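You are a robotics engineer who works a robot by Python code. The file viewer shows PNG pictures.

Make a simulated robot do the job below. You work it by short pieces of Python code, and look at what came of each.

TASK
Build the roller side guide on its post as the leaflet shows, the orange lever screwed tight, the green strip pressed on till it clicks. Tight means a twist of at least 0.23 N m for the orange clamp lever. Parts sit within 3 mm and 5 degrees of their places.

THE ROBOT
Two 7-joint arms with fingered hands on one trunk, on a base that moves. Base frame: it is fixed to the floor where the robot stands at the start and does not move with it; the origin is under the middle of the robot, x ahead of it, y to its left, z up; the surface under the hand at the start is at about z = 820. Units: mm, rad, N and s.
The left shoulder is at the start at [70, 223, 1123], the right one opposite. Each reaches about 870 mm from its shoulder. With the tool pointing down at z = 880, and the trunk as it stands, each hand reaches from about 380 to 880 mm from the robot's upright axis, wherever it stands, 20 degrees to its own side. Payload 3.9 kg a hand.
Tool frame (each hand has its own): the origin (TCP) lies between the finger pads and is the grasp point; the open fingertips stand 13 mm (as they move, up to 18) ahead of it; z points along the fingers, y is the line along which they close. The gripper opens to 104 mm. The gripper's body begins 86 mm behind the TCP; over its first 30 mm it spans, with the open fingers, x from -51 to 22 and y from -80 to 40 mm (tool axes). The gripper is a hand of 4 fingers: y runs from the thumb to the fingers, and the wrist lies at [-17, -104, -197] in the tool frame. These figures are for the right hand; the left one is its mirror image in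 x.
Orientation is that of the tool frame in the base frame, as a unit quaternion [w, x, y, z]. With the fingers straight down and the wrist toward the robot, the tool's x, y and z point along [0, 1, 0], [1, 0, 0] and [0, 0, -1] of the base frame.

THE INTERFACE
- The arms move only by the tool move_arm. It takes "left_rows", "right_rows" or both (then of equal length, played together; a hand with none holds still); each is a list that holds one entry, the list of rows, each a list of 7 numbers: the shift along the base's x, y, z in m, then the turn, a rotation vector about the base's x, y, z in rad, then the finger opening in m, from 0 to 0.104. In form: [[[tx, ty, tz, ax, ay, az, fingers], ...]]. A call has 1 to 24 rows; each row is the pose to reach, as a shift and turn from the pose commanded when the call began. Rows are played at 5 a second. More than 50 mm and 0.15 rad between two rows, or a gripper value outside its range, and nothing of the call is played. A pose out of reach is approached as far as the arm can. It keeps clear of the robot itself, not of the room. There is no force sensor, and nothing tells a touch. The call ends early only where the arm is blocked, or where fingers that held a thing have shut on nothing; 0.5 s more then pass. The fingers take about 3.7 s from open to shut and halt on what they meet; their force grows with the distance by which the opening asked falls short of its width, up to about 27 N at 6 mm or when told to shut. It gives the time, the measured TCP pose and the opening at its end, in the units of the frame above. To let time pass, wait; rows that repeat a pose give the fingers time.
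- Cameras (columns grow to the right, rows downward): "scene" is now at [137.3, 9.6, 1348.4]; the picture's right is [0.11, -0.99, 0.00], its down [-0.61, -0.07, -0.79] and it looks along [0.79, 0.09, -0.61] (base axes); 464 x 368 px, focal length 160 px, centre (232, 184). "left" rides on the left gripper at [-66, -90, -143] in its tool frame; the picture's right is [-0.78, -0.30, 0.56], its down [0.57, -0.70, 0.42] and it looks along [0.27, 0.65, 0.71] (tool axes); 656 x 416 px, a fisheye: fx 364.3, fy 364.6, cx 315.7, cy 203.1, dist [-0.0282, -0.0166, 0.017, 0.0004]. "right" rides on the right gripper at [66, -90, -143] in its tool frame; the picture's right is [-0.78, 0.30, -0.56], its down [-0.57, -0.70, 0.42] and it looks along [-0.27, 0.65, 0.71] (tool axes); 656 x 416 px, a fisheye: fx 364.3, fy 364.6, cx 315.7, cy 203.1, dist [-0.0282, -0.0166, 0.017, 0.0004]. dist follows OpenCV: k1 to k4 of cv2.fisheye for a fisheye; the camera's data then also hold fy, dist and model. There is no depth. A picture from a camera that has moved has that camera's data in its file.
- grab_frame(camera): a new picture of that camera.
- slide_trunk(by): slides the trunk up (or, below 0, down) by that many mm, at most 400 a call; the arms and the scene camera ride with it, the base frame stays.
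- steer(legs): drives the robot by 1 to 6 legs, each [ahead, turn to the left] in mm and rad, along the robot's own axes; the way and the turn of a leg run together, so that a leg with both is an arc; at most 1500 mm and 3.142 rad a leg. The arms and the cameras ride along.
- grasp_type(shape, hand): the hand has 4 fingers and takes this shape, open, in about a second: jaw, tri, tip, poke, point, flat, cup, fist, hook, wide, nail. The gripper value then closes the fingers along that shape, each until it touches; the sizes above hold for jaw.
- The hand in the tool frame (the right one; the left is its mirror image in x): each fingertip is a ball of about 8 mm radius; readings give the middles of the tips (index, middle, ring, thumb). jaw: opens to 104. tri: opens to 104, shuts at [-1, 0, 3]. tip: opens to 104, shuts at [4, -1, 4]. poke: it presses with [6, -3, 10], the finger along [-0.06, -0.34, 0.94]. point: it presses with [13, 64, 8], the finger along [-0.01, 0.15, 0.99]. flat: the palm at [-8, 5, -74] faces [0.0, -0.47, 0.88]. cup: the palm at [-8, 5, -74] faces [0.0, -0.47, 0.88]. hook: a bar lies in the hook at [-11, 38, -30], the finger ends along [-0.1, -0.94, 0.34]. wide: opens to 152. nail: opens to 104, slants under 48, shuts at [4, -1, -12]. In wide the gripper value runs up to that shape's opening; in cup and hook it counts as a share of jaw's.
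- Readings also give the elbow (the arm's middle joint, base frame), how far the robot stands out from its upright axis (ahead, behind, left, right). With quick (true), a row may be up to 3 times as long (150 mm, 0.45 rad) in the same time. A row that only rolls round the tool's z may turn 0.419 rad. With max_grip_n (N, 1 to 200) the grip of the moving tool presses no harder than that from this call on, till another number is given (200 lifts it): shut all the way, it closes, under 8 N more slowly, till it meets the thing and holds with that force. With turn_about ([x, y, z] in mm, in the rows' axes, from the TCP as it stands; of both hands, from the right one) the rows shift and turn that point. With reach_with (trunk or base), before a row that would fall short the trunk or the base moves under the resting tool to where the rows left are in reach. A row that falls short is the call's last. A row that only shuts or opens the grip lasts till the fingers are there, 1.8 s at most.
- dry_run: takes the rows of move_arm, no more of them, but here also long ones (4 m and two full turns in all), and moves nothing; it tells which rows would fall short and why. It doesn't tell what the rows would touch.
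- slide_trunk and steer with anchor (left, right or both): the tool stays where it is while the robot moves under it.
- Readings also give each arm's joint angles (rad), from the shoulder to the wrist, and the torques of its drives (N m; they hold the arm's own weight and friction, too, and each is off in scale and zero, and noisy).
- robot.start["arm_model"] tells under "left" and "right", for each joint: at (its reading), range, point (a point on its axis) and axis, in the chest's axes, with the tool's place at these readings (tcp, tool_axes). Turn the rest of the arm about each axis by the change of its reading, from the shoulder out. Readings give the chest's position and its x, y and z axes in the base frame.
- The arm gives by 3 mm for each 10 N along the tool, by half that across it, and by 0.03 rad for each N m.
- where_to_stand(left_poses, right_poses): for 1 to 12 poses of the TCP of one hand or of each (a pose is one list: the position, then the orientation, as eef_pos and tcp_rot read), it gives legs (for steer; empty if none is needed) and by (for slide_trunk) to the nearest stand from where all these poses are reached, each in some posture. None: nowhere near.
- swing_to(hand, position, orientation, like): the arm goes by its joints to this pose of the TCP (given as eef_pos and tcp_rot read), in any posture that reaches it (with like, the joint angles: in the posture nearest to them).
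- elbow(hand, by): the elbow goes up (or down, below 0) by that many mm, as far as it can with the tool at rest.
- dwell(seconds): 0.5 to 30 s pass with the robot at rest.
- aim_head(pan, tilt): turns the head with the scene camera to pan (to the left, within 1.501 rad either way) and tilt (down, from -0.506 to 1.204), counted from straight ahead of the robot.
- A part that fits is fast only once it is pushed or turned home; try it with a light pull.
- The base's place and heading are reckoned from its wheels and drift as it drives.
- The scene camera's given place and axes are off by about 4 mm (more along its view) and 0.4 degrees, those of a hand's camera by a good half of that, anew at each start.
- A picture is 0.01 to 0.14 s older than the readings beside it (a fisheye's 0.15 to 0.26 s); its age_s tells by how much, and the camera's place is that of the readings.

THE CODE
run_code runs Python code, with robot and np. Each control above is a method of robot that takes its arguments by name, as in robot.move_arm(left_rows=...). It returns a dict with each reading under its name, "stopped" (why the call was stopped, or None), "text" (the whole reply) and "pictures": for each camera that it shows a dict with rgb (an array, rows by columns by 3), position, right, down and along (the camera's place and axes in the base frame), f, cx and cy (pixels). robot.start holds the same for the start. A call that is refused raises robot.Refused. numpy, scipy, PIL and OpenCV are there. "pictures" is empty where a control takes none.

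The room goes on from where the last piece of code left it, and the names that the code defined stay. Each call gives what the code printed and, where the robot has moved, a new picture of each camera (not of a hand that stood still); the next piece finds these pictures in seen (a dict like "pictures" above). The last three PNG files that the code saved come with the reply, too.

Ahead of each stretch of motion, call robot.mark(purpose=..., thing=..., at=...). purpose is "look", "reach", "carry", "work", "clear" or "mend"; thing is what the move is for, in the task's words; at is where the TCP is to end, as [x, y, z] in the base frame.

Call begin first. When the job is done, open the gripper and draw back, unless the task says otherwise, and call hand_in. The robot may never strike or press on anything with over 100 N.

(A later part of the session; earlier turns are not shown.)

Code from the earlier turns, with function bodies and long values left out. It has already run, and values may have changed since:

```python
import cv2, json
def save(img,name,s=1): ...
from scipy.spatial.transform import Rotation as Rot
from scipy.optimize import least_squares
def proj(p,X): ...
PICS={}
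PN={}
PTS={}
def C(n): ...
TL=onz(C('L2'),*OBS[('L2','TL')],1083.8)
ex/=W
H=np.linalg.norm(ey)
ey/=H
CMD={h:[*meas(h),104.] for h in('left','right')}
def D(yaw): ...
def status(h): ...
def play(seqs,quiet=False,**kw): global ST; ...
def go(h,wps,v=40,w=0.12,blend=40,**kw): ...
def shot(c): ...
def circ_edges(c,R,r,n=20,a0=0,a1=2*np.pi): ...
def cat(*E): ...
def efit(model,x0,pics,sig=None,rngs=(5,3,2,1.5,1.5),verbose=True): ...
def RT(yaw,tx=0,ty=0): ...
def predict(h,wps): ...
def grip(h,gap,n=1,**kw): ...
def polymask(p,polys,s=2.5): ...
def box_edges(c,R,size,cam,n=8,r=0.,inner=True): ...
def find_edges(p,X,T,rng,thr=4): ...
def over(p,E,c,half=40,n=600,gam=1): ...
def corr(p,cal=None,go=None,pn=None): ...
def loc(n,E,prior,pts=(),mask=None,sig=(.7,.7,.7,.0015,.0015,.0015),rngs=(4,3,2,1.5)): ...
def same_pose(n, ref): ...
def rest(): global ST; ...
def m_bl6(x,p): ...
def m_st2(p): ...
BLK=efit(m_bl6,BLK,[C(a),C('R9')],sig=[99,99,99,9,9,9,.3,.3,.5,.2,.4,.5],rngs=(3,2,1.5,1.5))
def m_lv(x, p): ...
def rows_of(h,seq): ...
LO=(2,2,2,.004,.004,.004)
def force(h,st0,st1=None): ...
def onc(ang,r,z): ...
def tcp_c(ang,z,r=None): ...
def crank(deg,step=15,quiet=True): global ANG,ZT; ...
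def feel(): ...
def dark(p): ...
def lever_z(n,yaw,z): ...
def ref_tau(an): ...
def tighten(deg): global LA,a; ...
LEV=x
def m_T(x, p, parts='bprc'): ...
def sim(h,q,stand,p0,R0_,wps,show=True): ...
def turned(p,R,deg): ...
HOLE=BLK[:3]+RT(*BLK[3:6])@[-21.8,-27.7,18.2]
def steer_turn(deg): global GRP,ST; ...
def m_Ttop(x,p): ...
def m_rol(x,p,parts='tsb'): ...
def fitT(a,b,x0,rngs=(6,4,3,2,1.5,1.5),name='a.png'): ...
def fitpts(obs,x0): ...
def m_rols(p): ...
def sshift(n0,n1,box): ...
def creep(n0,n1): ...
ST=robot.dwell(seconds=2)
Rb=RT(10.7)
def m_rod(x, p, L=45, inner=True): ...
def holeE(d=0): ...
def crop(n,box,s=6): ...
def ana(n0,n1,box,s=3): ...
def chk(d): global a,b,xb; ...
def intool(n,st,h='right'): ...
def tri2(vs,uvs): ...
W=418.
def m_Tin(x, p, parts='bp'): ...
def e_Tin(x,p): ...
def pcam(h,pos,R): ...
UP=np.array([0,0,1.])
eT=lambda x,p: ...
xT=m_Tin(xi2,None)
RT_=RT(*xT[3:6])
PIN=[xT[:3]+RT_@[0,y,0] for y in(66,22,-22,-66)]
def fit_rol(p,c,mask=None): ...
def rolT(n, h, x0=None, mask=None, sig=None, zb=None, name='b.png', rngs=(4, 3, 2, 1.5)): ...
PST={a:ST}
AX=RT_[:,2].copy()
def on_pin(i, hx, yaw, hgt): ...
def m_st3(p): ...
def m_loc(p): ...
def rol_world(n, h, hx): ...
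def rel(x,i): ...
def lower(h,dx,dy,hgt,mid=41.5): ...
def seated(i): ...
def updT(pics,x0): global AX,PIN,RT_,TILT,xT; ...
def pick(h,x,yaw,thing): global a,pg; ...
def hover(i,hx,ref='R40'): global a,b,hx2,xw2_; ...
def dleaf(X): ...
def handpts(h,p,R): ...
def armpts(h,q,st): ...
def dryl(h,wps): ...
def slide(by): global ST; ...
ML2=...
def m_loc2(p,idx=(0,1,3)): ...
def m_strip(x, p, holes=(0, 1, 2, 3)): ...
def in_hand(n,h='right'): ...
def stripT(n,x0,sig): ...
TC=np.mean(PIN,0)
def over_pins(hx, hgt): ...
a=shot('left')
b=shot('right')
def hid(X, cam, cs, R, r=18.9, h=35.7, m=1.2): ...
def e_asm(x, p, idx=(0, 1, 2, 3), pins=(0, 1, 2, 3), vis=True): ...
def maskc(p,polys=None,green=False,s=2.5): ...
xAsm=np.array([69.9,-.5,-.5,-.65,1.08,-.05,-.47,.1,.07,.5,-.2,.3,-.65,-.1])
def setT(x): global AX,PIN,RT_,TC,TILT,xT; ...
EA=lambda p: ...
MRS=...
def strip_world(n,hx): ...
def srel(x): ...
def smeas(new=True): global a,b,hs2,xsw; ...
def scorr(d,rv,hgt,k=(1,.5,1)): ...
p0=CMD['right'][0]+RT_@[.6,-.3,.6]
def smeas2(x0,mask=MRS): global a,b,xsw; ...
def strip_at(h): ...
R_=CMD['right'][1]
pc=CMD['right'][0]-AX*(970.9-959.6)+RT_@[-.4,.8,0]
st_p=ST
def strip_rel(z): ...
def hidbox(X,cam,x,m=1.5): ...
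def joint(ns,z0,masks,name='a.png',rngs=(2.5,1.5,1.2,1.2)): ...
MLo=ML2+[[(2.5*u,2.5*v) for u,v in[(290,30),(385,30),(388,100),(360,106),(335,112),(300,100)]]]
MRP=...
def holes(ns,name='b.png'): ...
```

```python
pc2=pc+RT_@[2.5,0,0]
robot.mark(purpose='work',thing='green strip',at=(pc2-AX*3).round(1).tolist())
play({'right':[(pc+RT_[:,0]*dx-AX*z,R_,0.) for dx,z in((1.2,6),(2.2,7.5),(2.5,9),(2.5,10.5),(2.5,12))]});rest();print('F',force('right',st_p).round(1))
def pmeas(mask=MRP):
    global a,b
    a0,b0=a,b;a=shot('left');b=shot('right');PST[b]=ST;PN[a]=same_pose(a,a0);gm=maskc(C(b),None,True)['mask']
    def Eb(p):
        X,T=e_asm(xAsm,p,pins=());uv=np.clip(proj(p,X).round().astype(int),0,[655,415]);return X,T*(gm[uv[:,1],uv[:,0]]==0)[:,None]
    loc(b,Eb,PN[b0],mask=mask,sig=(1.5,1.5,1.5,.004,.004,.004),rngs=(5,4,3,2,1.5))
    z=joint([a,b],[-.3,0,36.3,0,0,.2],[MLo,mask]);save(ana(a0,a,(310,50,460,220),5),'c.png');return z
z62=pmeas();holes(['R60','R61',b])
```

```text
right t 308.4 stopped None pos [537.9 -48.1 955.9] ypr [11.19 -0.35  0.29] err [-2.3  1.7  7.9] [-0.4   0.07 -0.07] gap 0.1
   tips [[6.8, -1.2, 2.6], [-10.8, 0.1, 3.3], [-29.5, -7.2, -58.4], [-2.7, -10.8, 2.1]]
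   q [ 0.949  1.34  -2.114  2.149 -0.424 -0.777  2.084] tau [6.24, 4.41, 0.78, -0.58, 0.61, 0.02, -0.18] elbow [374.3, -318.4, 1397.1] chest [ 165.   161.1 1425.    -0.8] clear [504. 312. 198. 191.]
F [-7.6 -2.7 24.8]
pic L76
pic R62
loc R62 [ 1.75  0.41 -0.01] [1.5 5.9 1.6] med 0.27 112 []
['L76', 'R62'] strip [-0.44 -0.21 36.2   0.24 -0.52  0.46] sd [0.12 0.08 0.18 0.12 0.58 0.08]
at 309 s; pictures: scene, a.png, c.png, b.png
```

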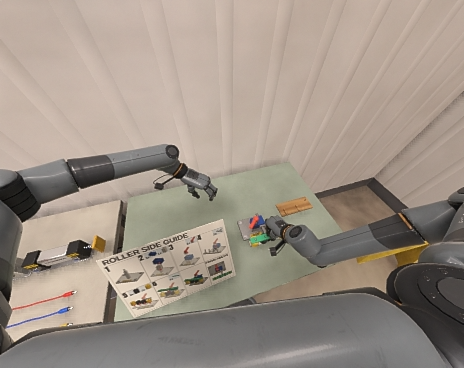

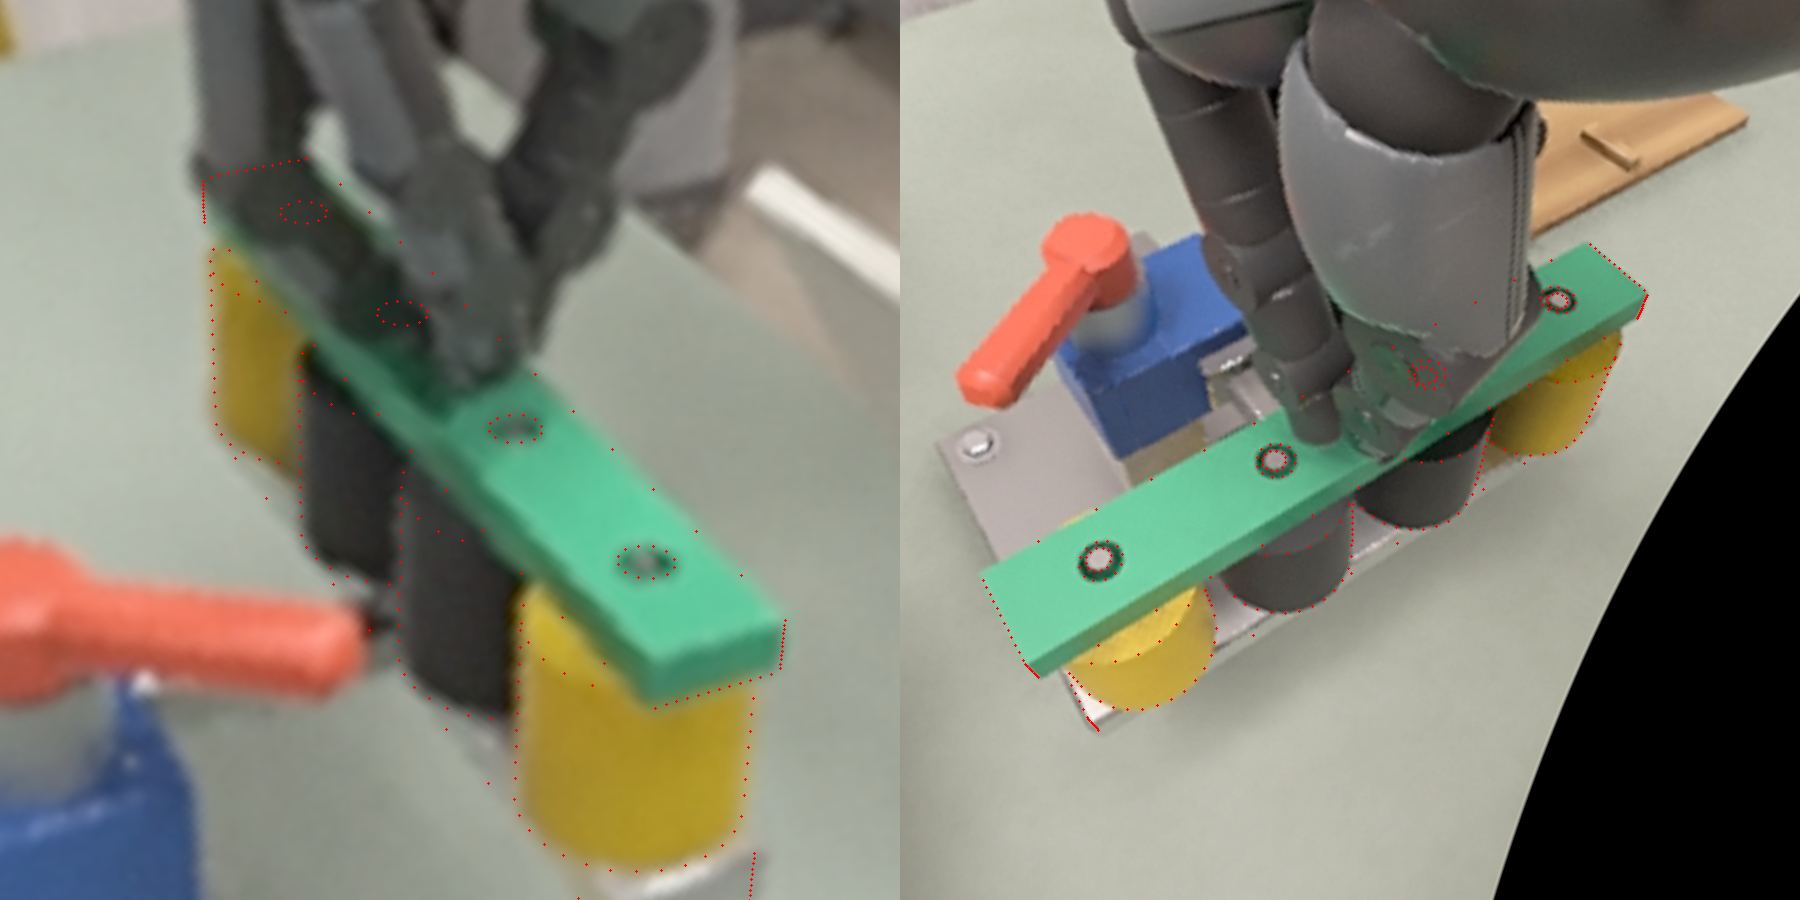

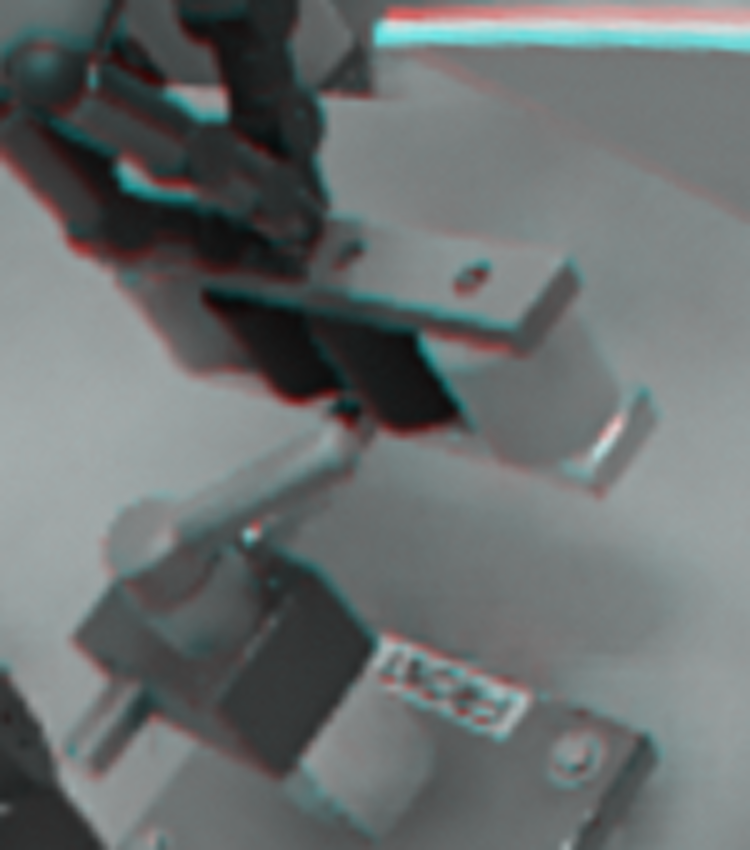

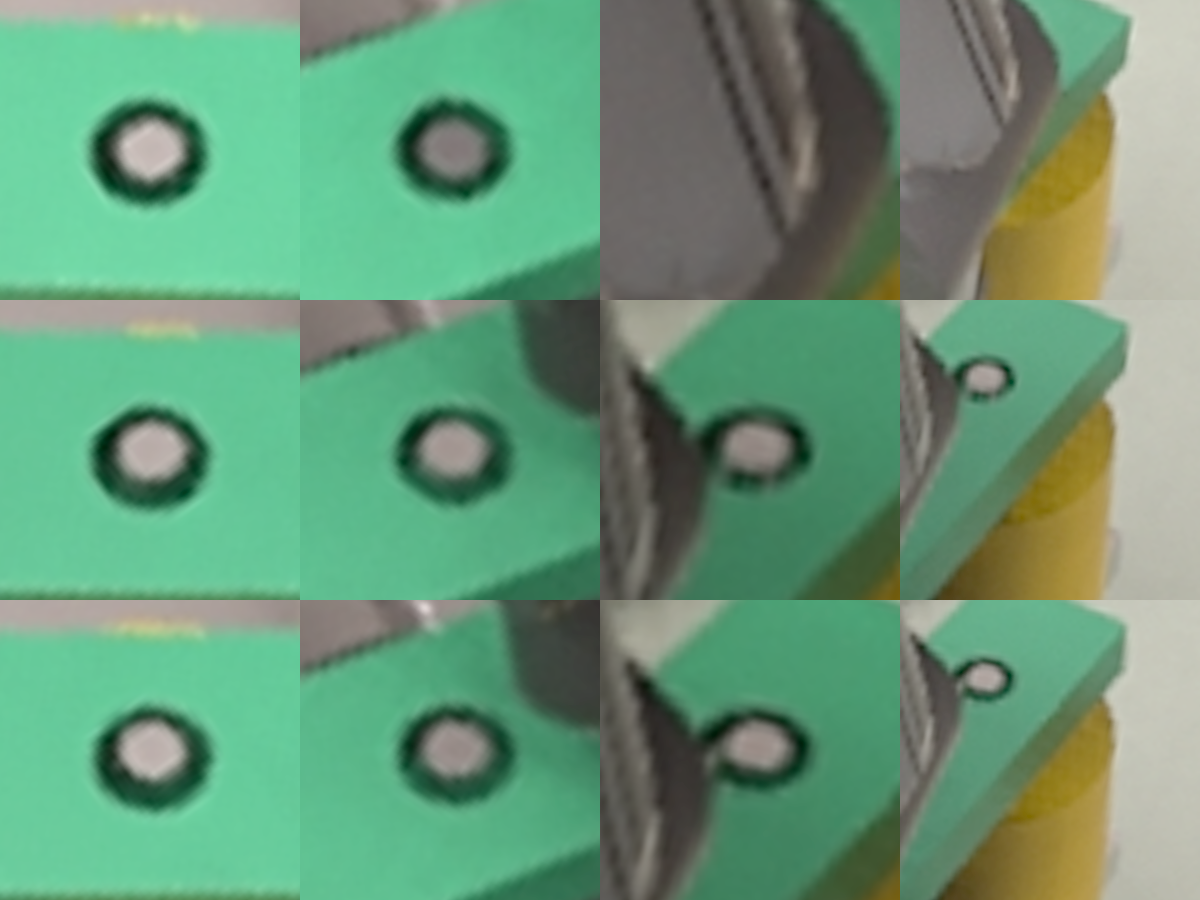

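```python
robot.mark(purpose='clear',thing='green strip',at=(pc+AX*8).round(1).tolist())
play({'right':[(pc+RT_[:,0]*dx-AX*z,R_,0.) for dx,z in((2.2,9),(1.6,5),(1,1),(.5,-4),(.5,-8))]},quiet=True)
grip('right',31.);rest();status('right')
a0=a;a=shot('left');b=shot('right');PST[b]=ST;PN[a]=same_pose(a,'L74');loc(a,m_st2,PN[a],mask=ML2,sig=LO,rngs=(4,3,2,1.5));PN[b]=PN['R60'].copy()
gm=maskc(C(b),None,True)['mask']
def Eb(p):
    X,T=cat(e_asm(xAsm,p,pins=()),m_bl6(BLK,p));uv=np.clip(proj(p,X).round().astype(int),0,[655,415]);return X,T*(gm[uv[:,1],uv[:,0]]==0)[:,None]
loc(b,Eb,PN[b],mask=MRS,sig=(1.5,1.5,1.5,.004,.004,.004),rngs=(5,4,3,2,1.5))
z63=joint([a,b],[-.3,0,36.9,0,0,.2],[MLo,MRS]);holes(['R60','R62',b]);save(ana('L74',a,(310,50,460,220),5),'c.png')
```

```text
right t 311.9 stopped None pos [536.4 -50.1 966.3] ypr [11.19 -0.53  0.44] err [-1.5  0.1 -1.6] [-0.22 -0.08 -0.07] gap 31.9
   tips [[8.2, 24.4, 4.4], [-11.4, 24.1, 3.4], [-30.6, -7.3, -54.0], [-0.7, -24.4, 2.9]]
   q [ 0.955  1.381 -2.11   2.19  -0.424 -0.778  2.065] tau [8.63, 5.32, 3.79, 4.79, -0.87, -0.34, -0.07] elbow [370.2, -326.5, 1405.1] chest [ 169.   161.5 1424.6   -0.8] clear [510. 316. 201. 195.]
right t 312.4 stopped None pos [536.4 -50.1 966.3] ypr [11.19 -0.53  0.44] err [-1.5  0.1 -1.6] [-0.22 -0.08 -0.07] gap 31.4
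   tips [[8.6, 23.2, 3.6], [-11.4, 24.1, 3.4], [-30.6, -7.3, -54.0], [-0.7, -24.4, 2.9]]
   q [ 0.955  1.381 -2.11   2.19  -0.424 -0.778  2.065] tau [8.94, 5.26, 3.71, 4.97, -0.83, -0.36, -0.02] elbow [370.2, -326.5, 1405.1] chest [ 169.   161.5 1424.6   -0.8] clear [510. 316. 201. 195.]
pic L77
pic R63
loc L77 [ 0.59  0.25 -2.41] [ 0.5  6.7 -0.2] med 0.28 176 []
loc R63 [1.09 1.5  0.6 ] [-2.8  2.7  1.9] med 0.30 167 []
['L77', 'R63'] strip [-0.4   0.01 36.44  0.16 -1.04  0.36] sd [0.12 0.08 0.19 0.13 0.63 0.09]
at 312 s; pictures: scene, right, a.png, b.png, c.png
```

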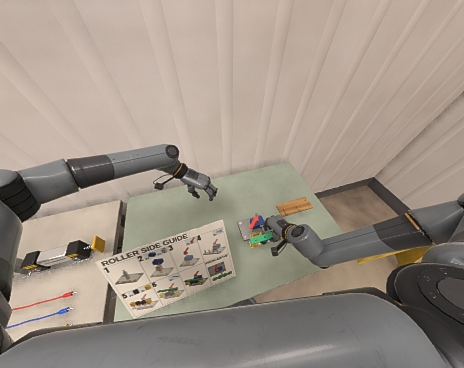

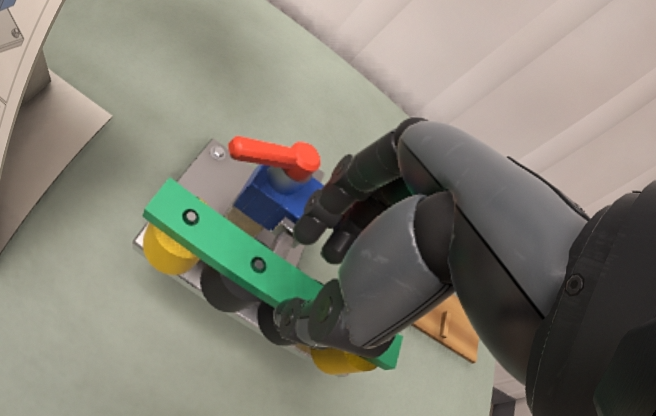

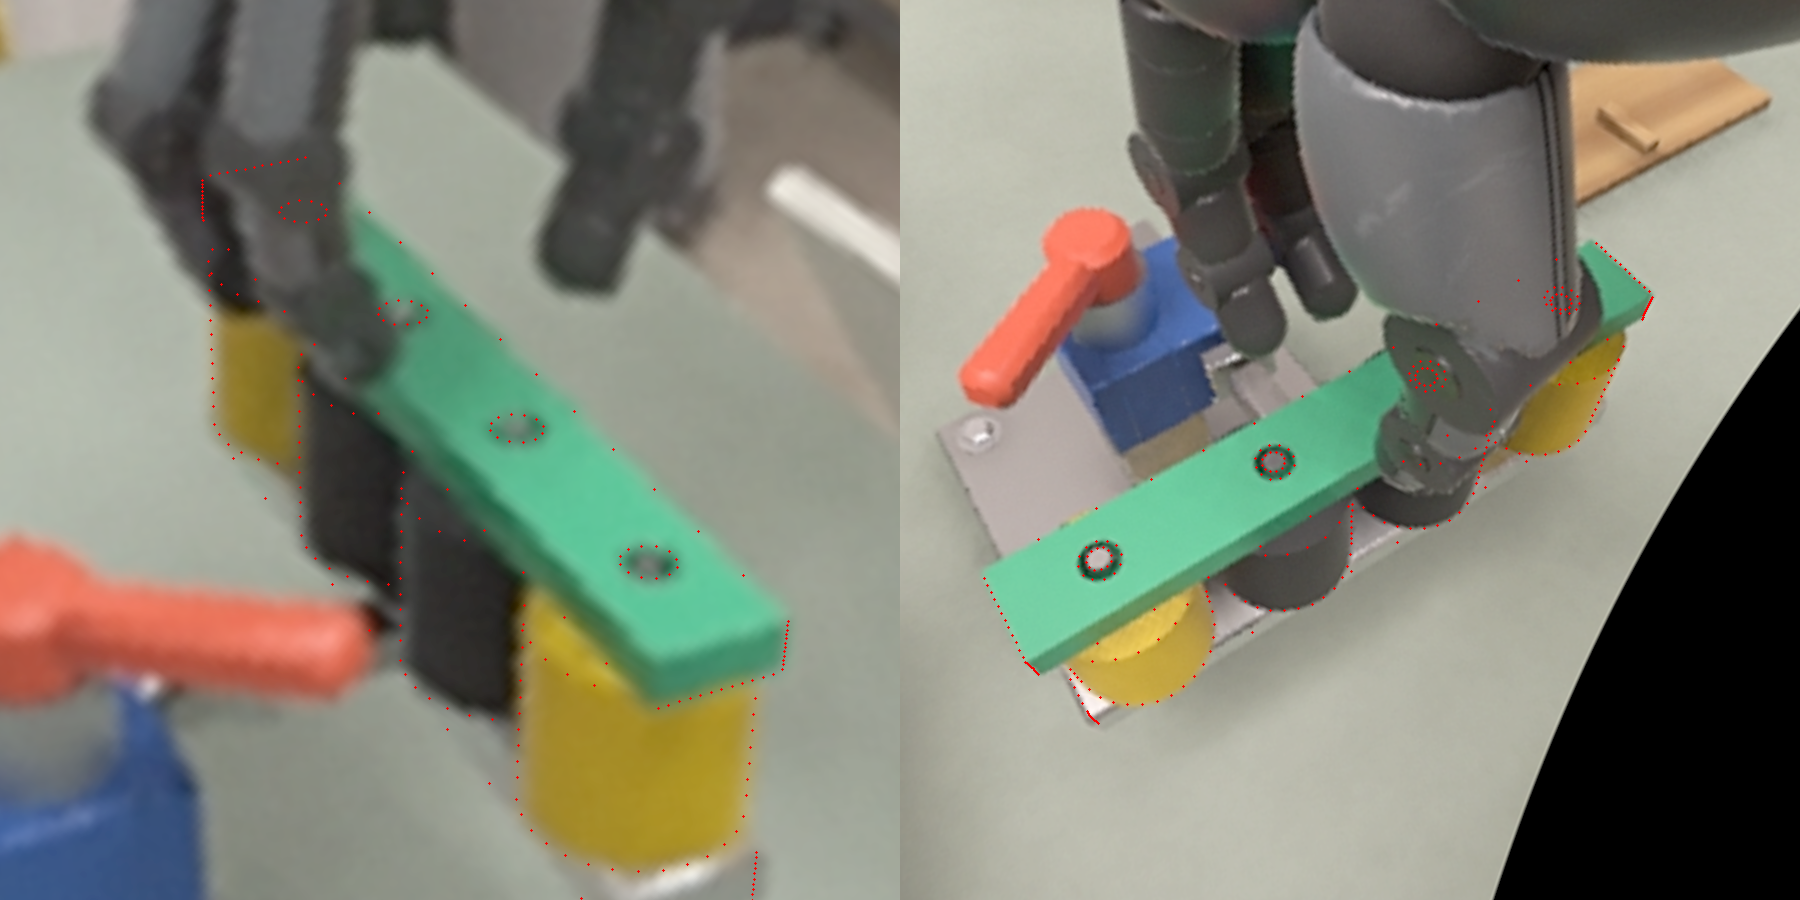

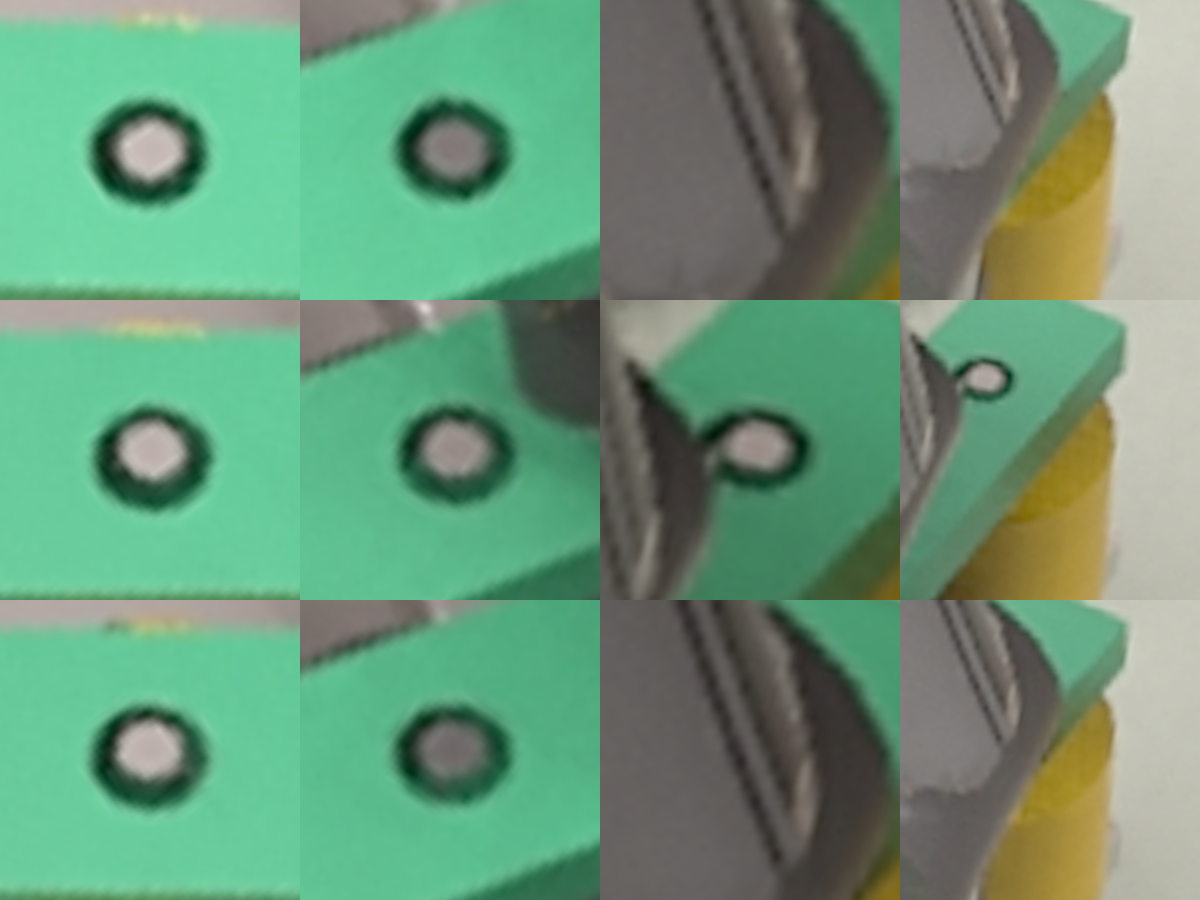

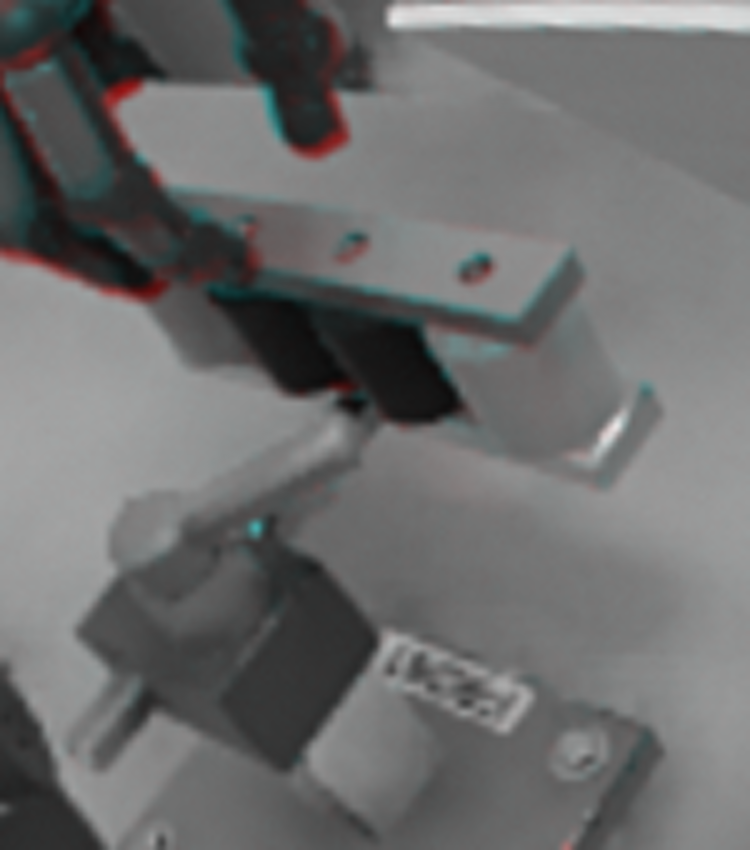

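```python
pq=np.array([538.8,-50.7,948.2])
robot.mark(purpose='work',thing='green strip',at=(pq+UP*3).round(1).tolist())
go('right',[(pq,R_,None)],v=7,blend=1,quiet=True);st_q=ST
grip('right',6.,max_grip_n=10);print('F',force('right',st_q).round(1));a1=shot('left')
play({'right':[(pq+[.25*z,0,z],R_,6.) for z in(1.2,2.4,3.6)]});rest();print('F',force('right',st_q).round(1))
z64=pmeas(MRS);save(np.hstack([ana('L77',a1,(310,50,460,220),5),ana('L77',a,(310,50,460,220),5)]),'c.png');holes(['R60','R63',b])
```

```text
right t 315.0 stopped None pos [538.  -50.3 948.1] ypr [11.19 -0.69  0.42] err [-0.8  0.4 -0.1] [-0.2  -0.24 -0.07] gap 16.8
   tips [[8.2, 16.0, 5.2], [-11.1, 15.4, 3.9], [-30.4, -7.3, -58.9], [-0.6, -20.0, 3.6]]
   q [ 0.941  1.33  -2.119  2.128 -0.454 -0.775  2.114] tau [9.59, 5.76, 3.07, 4.81, -0.71, -0.28, -0.09] elbow [374.0, -319.7, 1394.1] chest [ 168.2  161.6 1423.9   -0.8] clear [500. 311. 197. 188.]
F [ 2.4  1.2 -3. ]
pic L78
right t 315.9 stopped None pos [539.2 -51.5 950.5] ypr [11.19 -0.53  0.44] err [-0.5 -0.8 -1.3] [-0.22 -0.08 -0.07] gap 16.4
   tips [[8.2, 16.0, 5.2], [-11.1, 15.4, 3.9], [-29.8, -6.4, -63.9], [-0.6, -20.0, 3.6]]
   q [ 0.944  1.337 -2.119  2.135 -0.447 -0.773  2.107] tau [10.87, 6.11, 5.09, 6.34, -1.25, -0.54, -0.04] elbow [377.1, -322.1, 1395.4] chest [ 168.7  161.1 1423.8   -0.8] clear [502. 312. 199. 189.]
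F [ 1.6  0.8 -8.5]
pic L79
pic R64
loc R64 [ 0.86  1.61 -1.28] [ 2.6 -0.7 -1.5] med 0.21 97 []
['L79', 'R64'] strip [-0.15 -0.18 36.27  0.24 -0.56  0.51] sd [0.12 0.08 0.18 0.13 0.59 0.09]
at 316 s; pictures: scene, right, a.png, c.png, b.png
```

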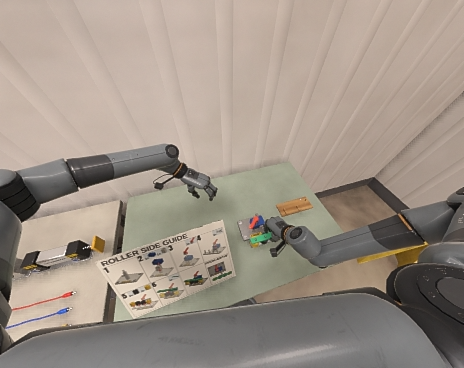

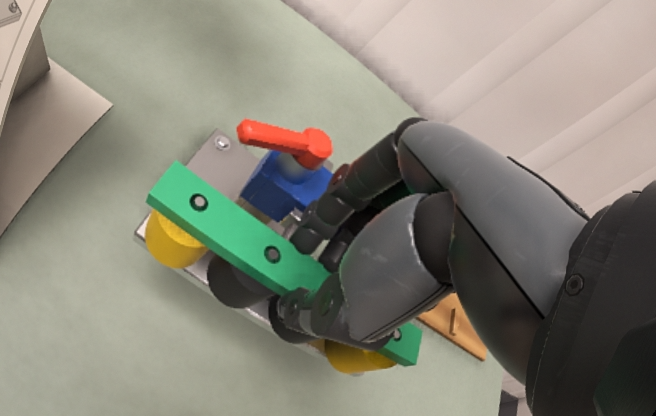

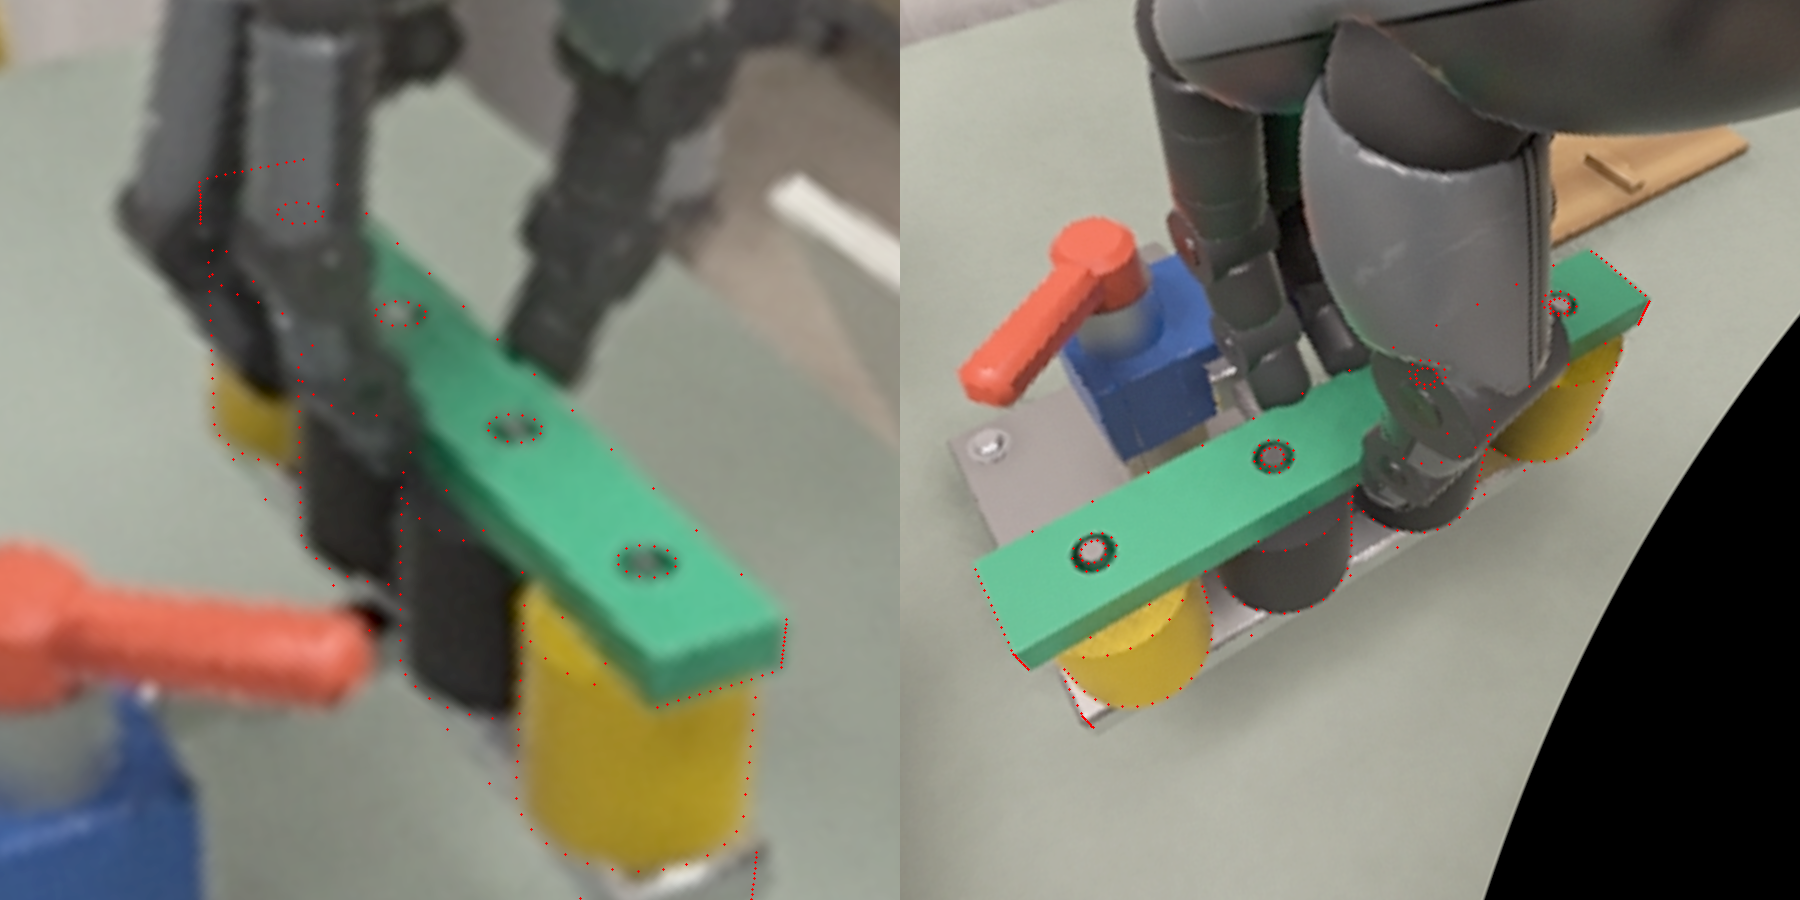

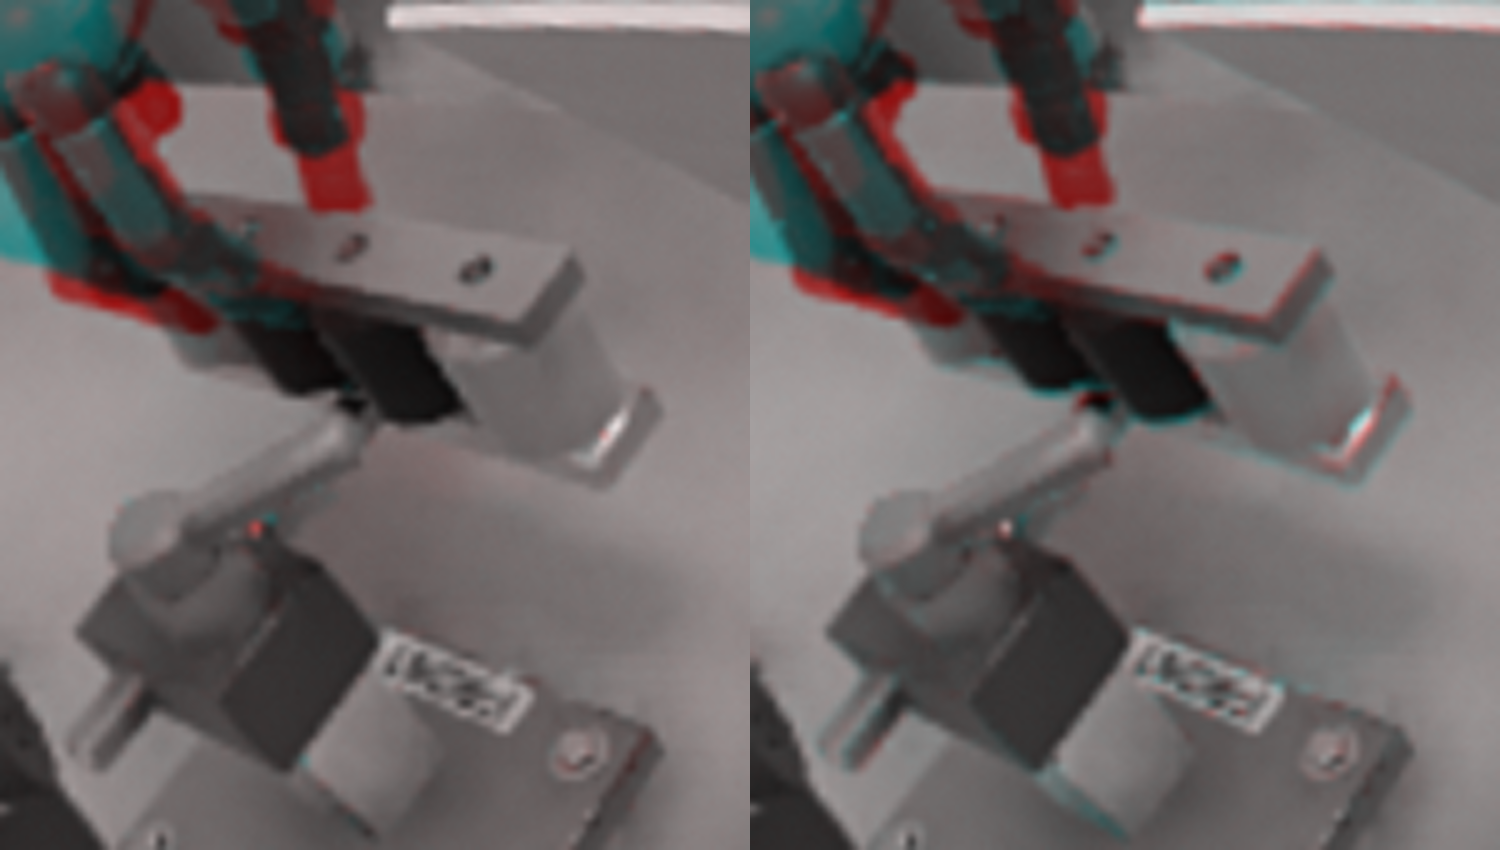

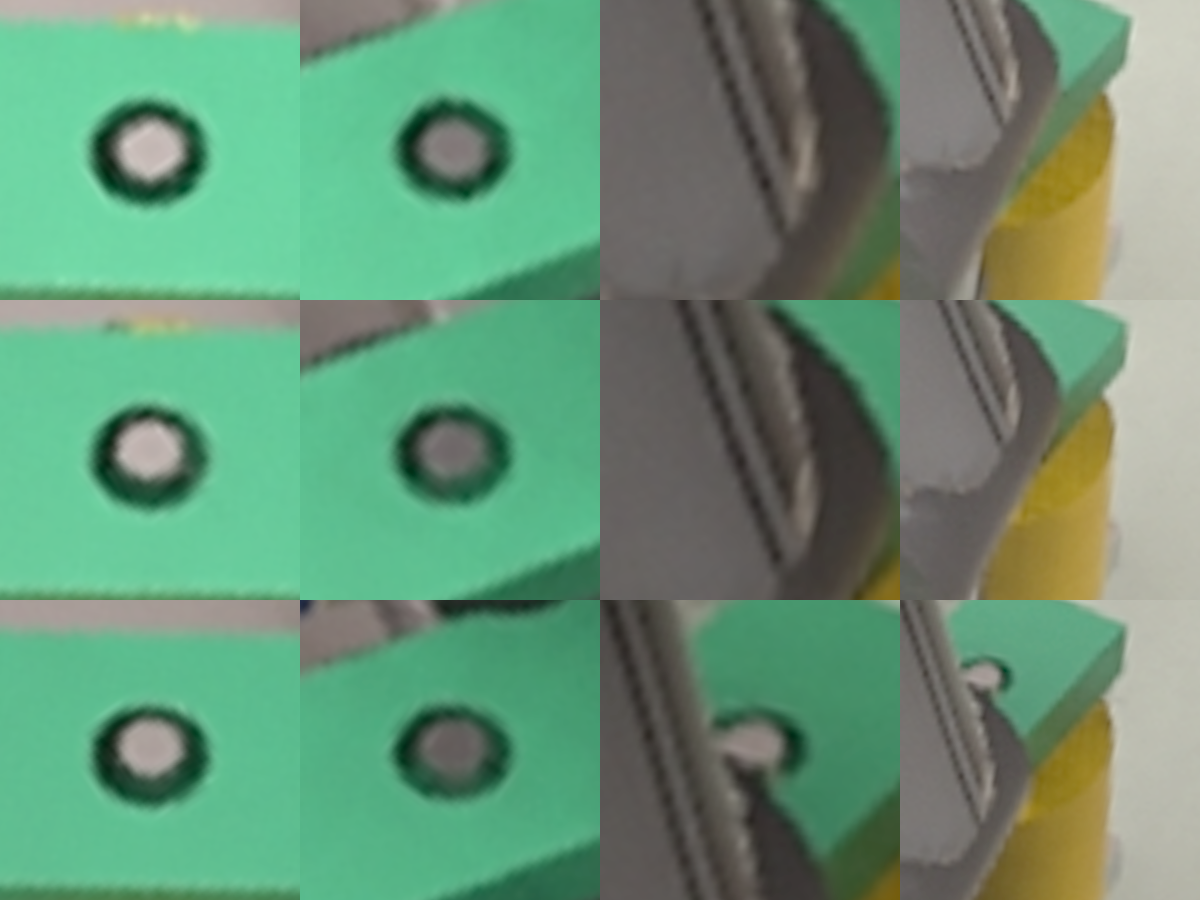

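```python
END=[600,-165,1045]
robot.mark(purpose='clear',thing='green strip',at=END)
play({'right':[(pq+[.6,0,1.6],R_,6.),(pq+[.3,0,0],R_,6.),(pq+[.3,0,0.2],R_,34.)]});print(ST['right_finger_gap'])
if ST['right_finger_gap']>28:
    wp=[(pq+AX*45,None,36.),(END,D(28),70.)];predict('right',wp)
    go('right',wp,v=24,blend=14);rest()
    a=shot('left');b=shot('right');s_=shot('scene');PST[b]=ST
    loc(a,m_st2,same_pose(a,'L70'),mask=ML2,sig=LO,rngs=(3,2,1.5))
    MRO=[[(2.5*u,2.5*v) for u,v in[(656,170),(420,112),(345,138),(295,205),(300,228),(338,265),(300,315),(258,322),(262,360),(320,378),(395,365),(460,310),(530,416),(656,416)]]]
    loc(b,m_st2,np.zeros(6),mask=MRO,sig=LO,rngs=(5,3,2,1.5))
    save(np.hstack([over(C(n),cat(m_st2(C(n)),e_asm(xAsm,C(n),pins=()),m_T(xT,C(n),'rc')),HOLE+Rb@[-25,5,0],125,900,.7) for n in(a,b)]),'a.png')
```

```text
right t 318.3 stopped None pos [538.2 -50.4 948.2] ypr [11.19 -0.53  0.44] err [-0.9  0.3 -0.2] [-0.22 -0.08 -0.07] gap 34.8
   tips [[9.3, 25.1, 4.1], [-10.7, 24.5, 3.7], [-30.3, -7.8, -55.1], [0.1, -25.6, 3.5]]
   q [ 0.937  1.333 -2.115  2.128 -0.452 -0.773  2.11 ] tau [9.61, 5.98, 3.27, 5.0, -0.83, -0.42, -0.08] elbow [374.5, -319.7, 1394.9] chest [ 168.2  161.4 1423.9   -0.8] clear [501. 312. 199. 189.]
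34.8
pred right min clear [510. 316. 201. 195.] end [516. 440. 329. 324.] q [ 1.12  1.76 -2.02  2.04 -0.44 -0.03  1.84] elbow [ 297. -343. 1483.] err 0.0
right t 320.9 stopped None pos [ 599.8 -165.4 1044.5] ypr [27.84  0.    0.  ] err [-0.2 -0.4 -0.5] [ 0.    0.   -0.16] gap 69.0
   tips [[10.7, 41.7, 3.6], [-11.5, 42.8, 4.4], [-29.9, -7.2, -53.9], [-0.2, -42.9, 3.0]]
   q [ 1.094  1.765 -1.993  2.039 -0.457 -0.031  1.852] tau [8.4, 6.28, 6.01, 1.22, 0.07, -0.05, -0.06] elbow [293.9, -343.6, 1483.0] chest [ 168.4  161.8 1423.6   -0.8] clear [515. 441. 330. 325.]
pic L80
pic R65
pic S4
loc L80 [ 1.59 -0.69 -2.63] [ 1.3  6.6 -3.3] med 0.31 176 []
loc R65 [2.94 0.07 0.44] [5.2 6.4 2.3] med 0.27 179 []
at 321 s; pictures: scene, right, a.png
```

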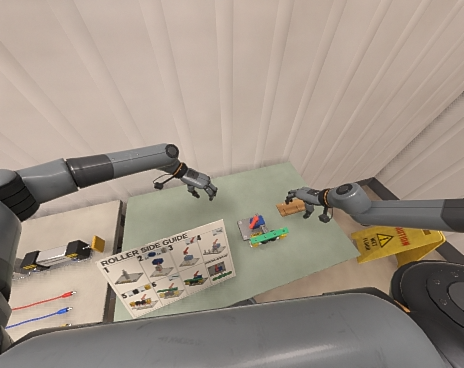

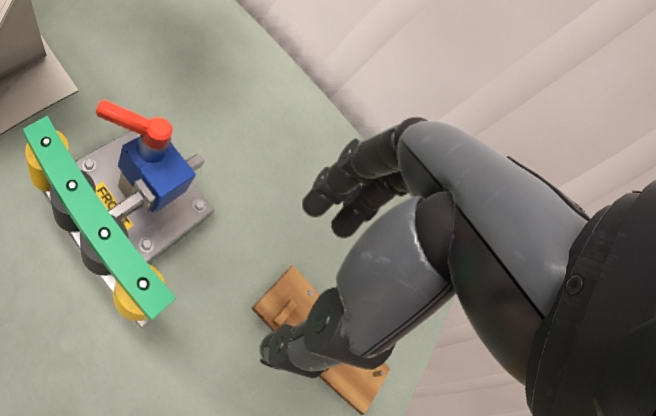

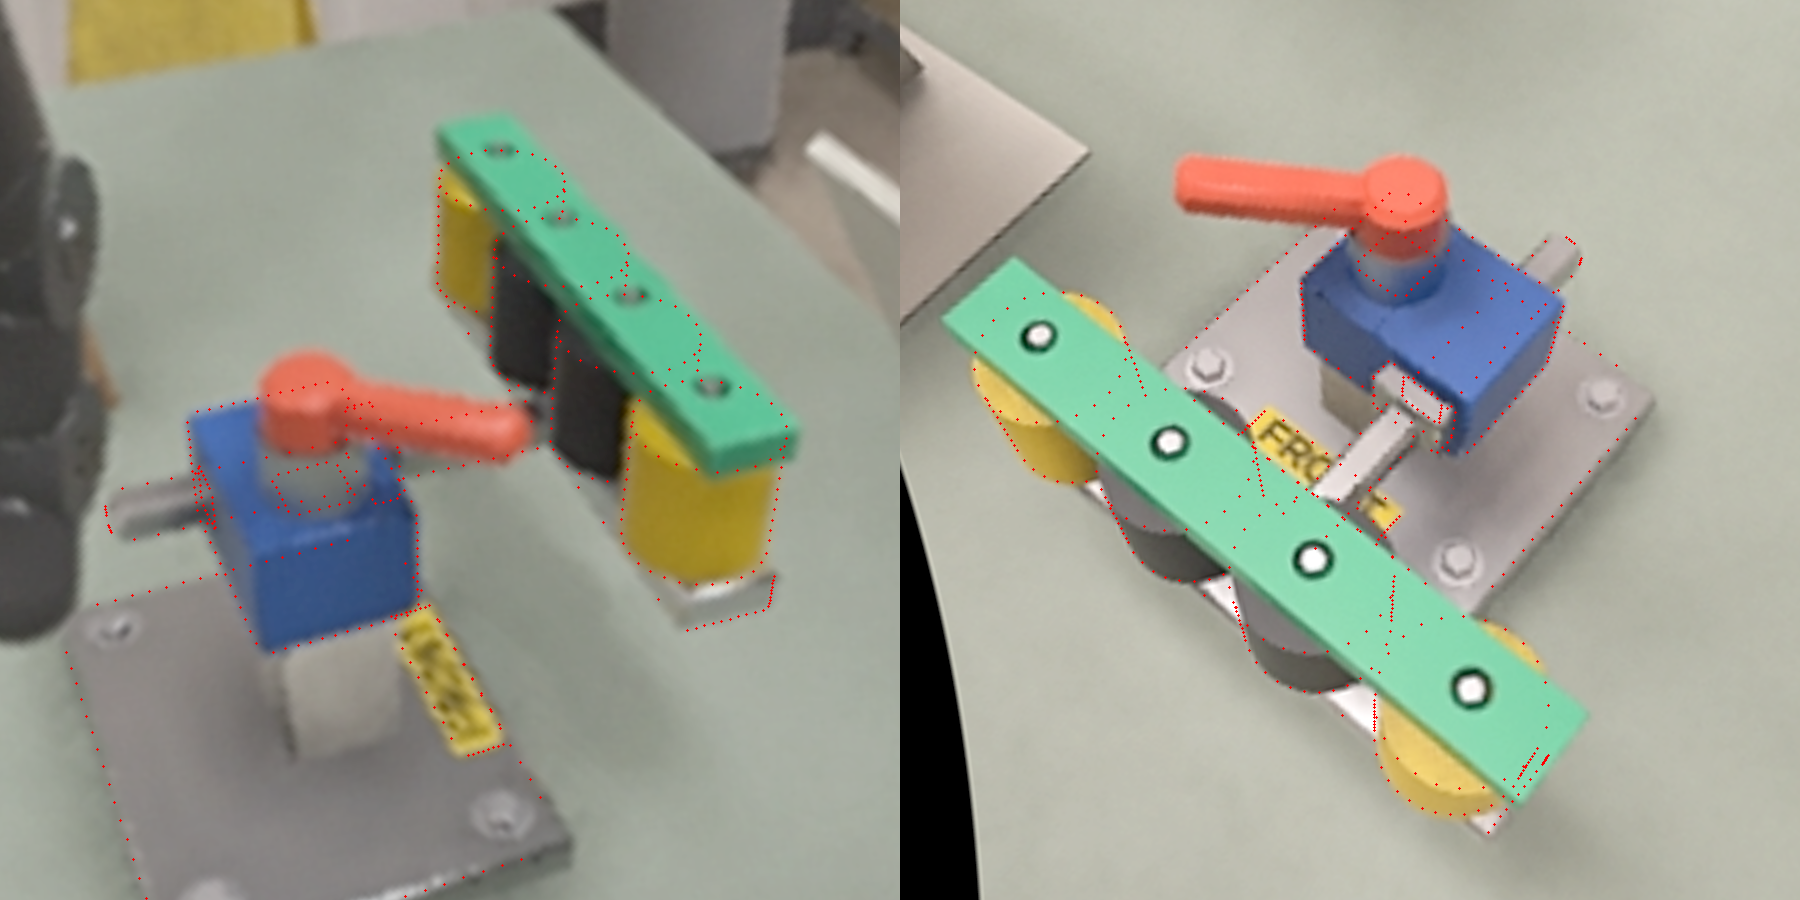

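```python
def e_fin(x,p):
    X,T=e_asm(np.concatenate([x,xAsm[6:]]),p,pins=());T=T*~hidbox(X,p['position'],strip_rel(z63))[:,None];y=m_Tin(x,p);R=RT(*y[3:6])
    X2,T2=box_edges(y[:3]+R@[128,0,-6],R,[20,11.5,11.5],p['position'],n=6,r=1.5,inner=False)
    return cat((X,T),(X2,T2*(((X2-y[:3])@R[:,0])>124)[:,None]))
xf=efit(e_fin,xAsm[:6],[C(a),C(b)],sig=[3,.5,.5,1,1,1],rngs=(2.5,1.5,1.2));print('bar centre vs nominal',(Rb.T@(m_Tin(xf,None)[:3]-HOLE)-[-68,0,6]).round(2))
xl=efit(m_lv,LEV,[C(a),C(b)],sig=[1,1,1,10]+[.02]*(len(LEV)-4),rngs=(3,2,1.5))
zf=joint([a,b],[-.3,0,36.9,0,0,.2],[ML2,MRO],None)
save(np.hstack([over(C(b),None,HOLE,35,600,.8),over(C(a),None,[622,-8,870],65,600,.8)]),'b.png')
# the leaflet, rectified from the picture that shows it largest
cen=TL+ex*W/2+ey*H/2;nrm=np.cross(ey,ex);nrm*=np.sign(-nrm[0]);best=[]
for n in PICS:
    try:q=C(n)
    except Exception: continue
    uv=proj(q,np.array([cen+ex*W*.3+ey*H*.25,cen]));d=q['position']-cen
    if d@nrm>60 and (uv>0).all() and (uv<q['rgb'].shape[1::-1]).all() and -d@q['along']>0: best.append((q['f']/np.linalg.norm(d)*(d@nrm/np.linalg.norm(d))**.5,n))
best.sort(reverse=True);print(best[:5]);q=C(best[0][1]);u,v=np.meshgrid(np.arange(0,W,.28),np.arange(0,H,.28))
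uv=proj(q,TL+u[...,None]*ex+v[...,None]*ey).astype(np.float32);save(cv2.remap(q['rgb'],uv[...,0],uv[...,1],cv2.INTER_CUBIC),'a.png')
im=cv2.resize(PICS[s_]['rgb'],None,fx=3,fy=3,interpolation=cv2.INTER_CUBIC)
for k in('TL','TR','BR'):cv2.circle(im,tuple((proj(C(s_),PTS[k])*3+1).round().astype(int)),5,(255,0,0),1)
save(im,'c.png')
```

```text
fit [69.82 -0.31 -1.   -0.29  1.02  0.47] sd [0.08 0.12 0.2  0.05 0.13 0.15] med px 0.29 n 272
bar centre vs nominal [-0.27  0.09 -2.6 ]
fit [621.54  -8.41 912.02 140.89  -0.06  -0.08  13.73  18.75  12.28  33.12   9.31  28.28  58.2   13.7   10.26] sd [0.09 0.11 0.11 0.27 0.02 0.02 0.02 0.02 0.02 0.02 0.02 0.02 0.02 0.02 0.02] med px 0.28 n 178
['L80', 'R65'] strip [-0.28  0.01 36.32  0.41 -0.39  0.35] sd [0.12 0.12 0.2  0.14 0.6  0.08]
[(np.float64(0.7947381721725216), 'L0'), (np.float64(0.528572543929799), 'L1'), (np.float64(0.3897476516284835), 'R33'), (np.float64(0.3762951768013713), 'R35'), (np.float64(0.37454806071405866), 'R34')]
at 321 s; pictures: b.png, a.png, c.png
```

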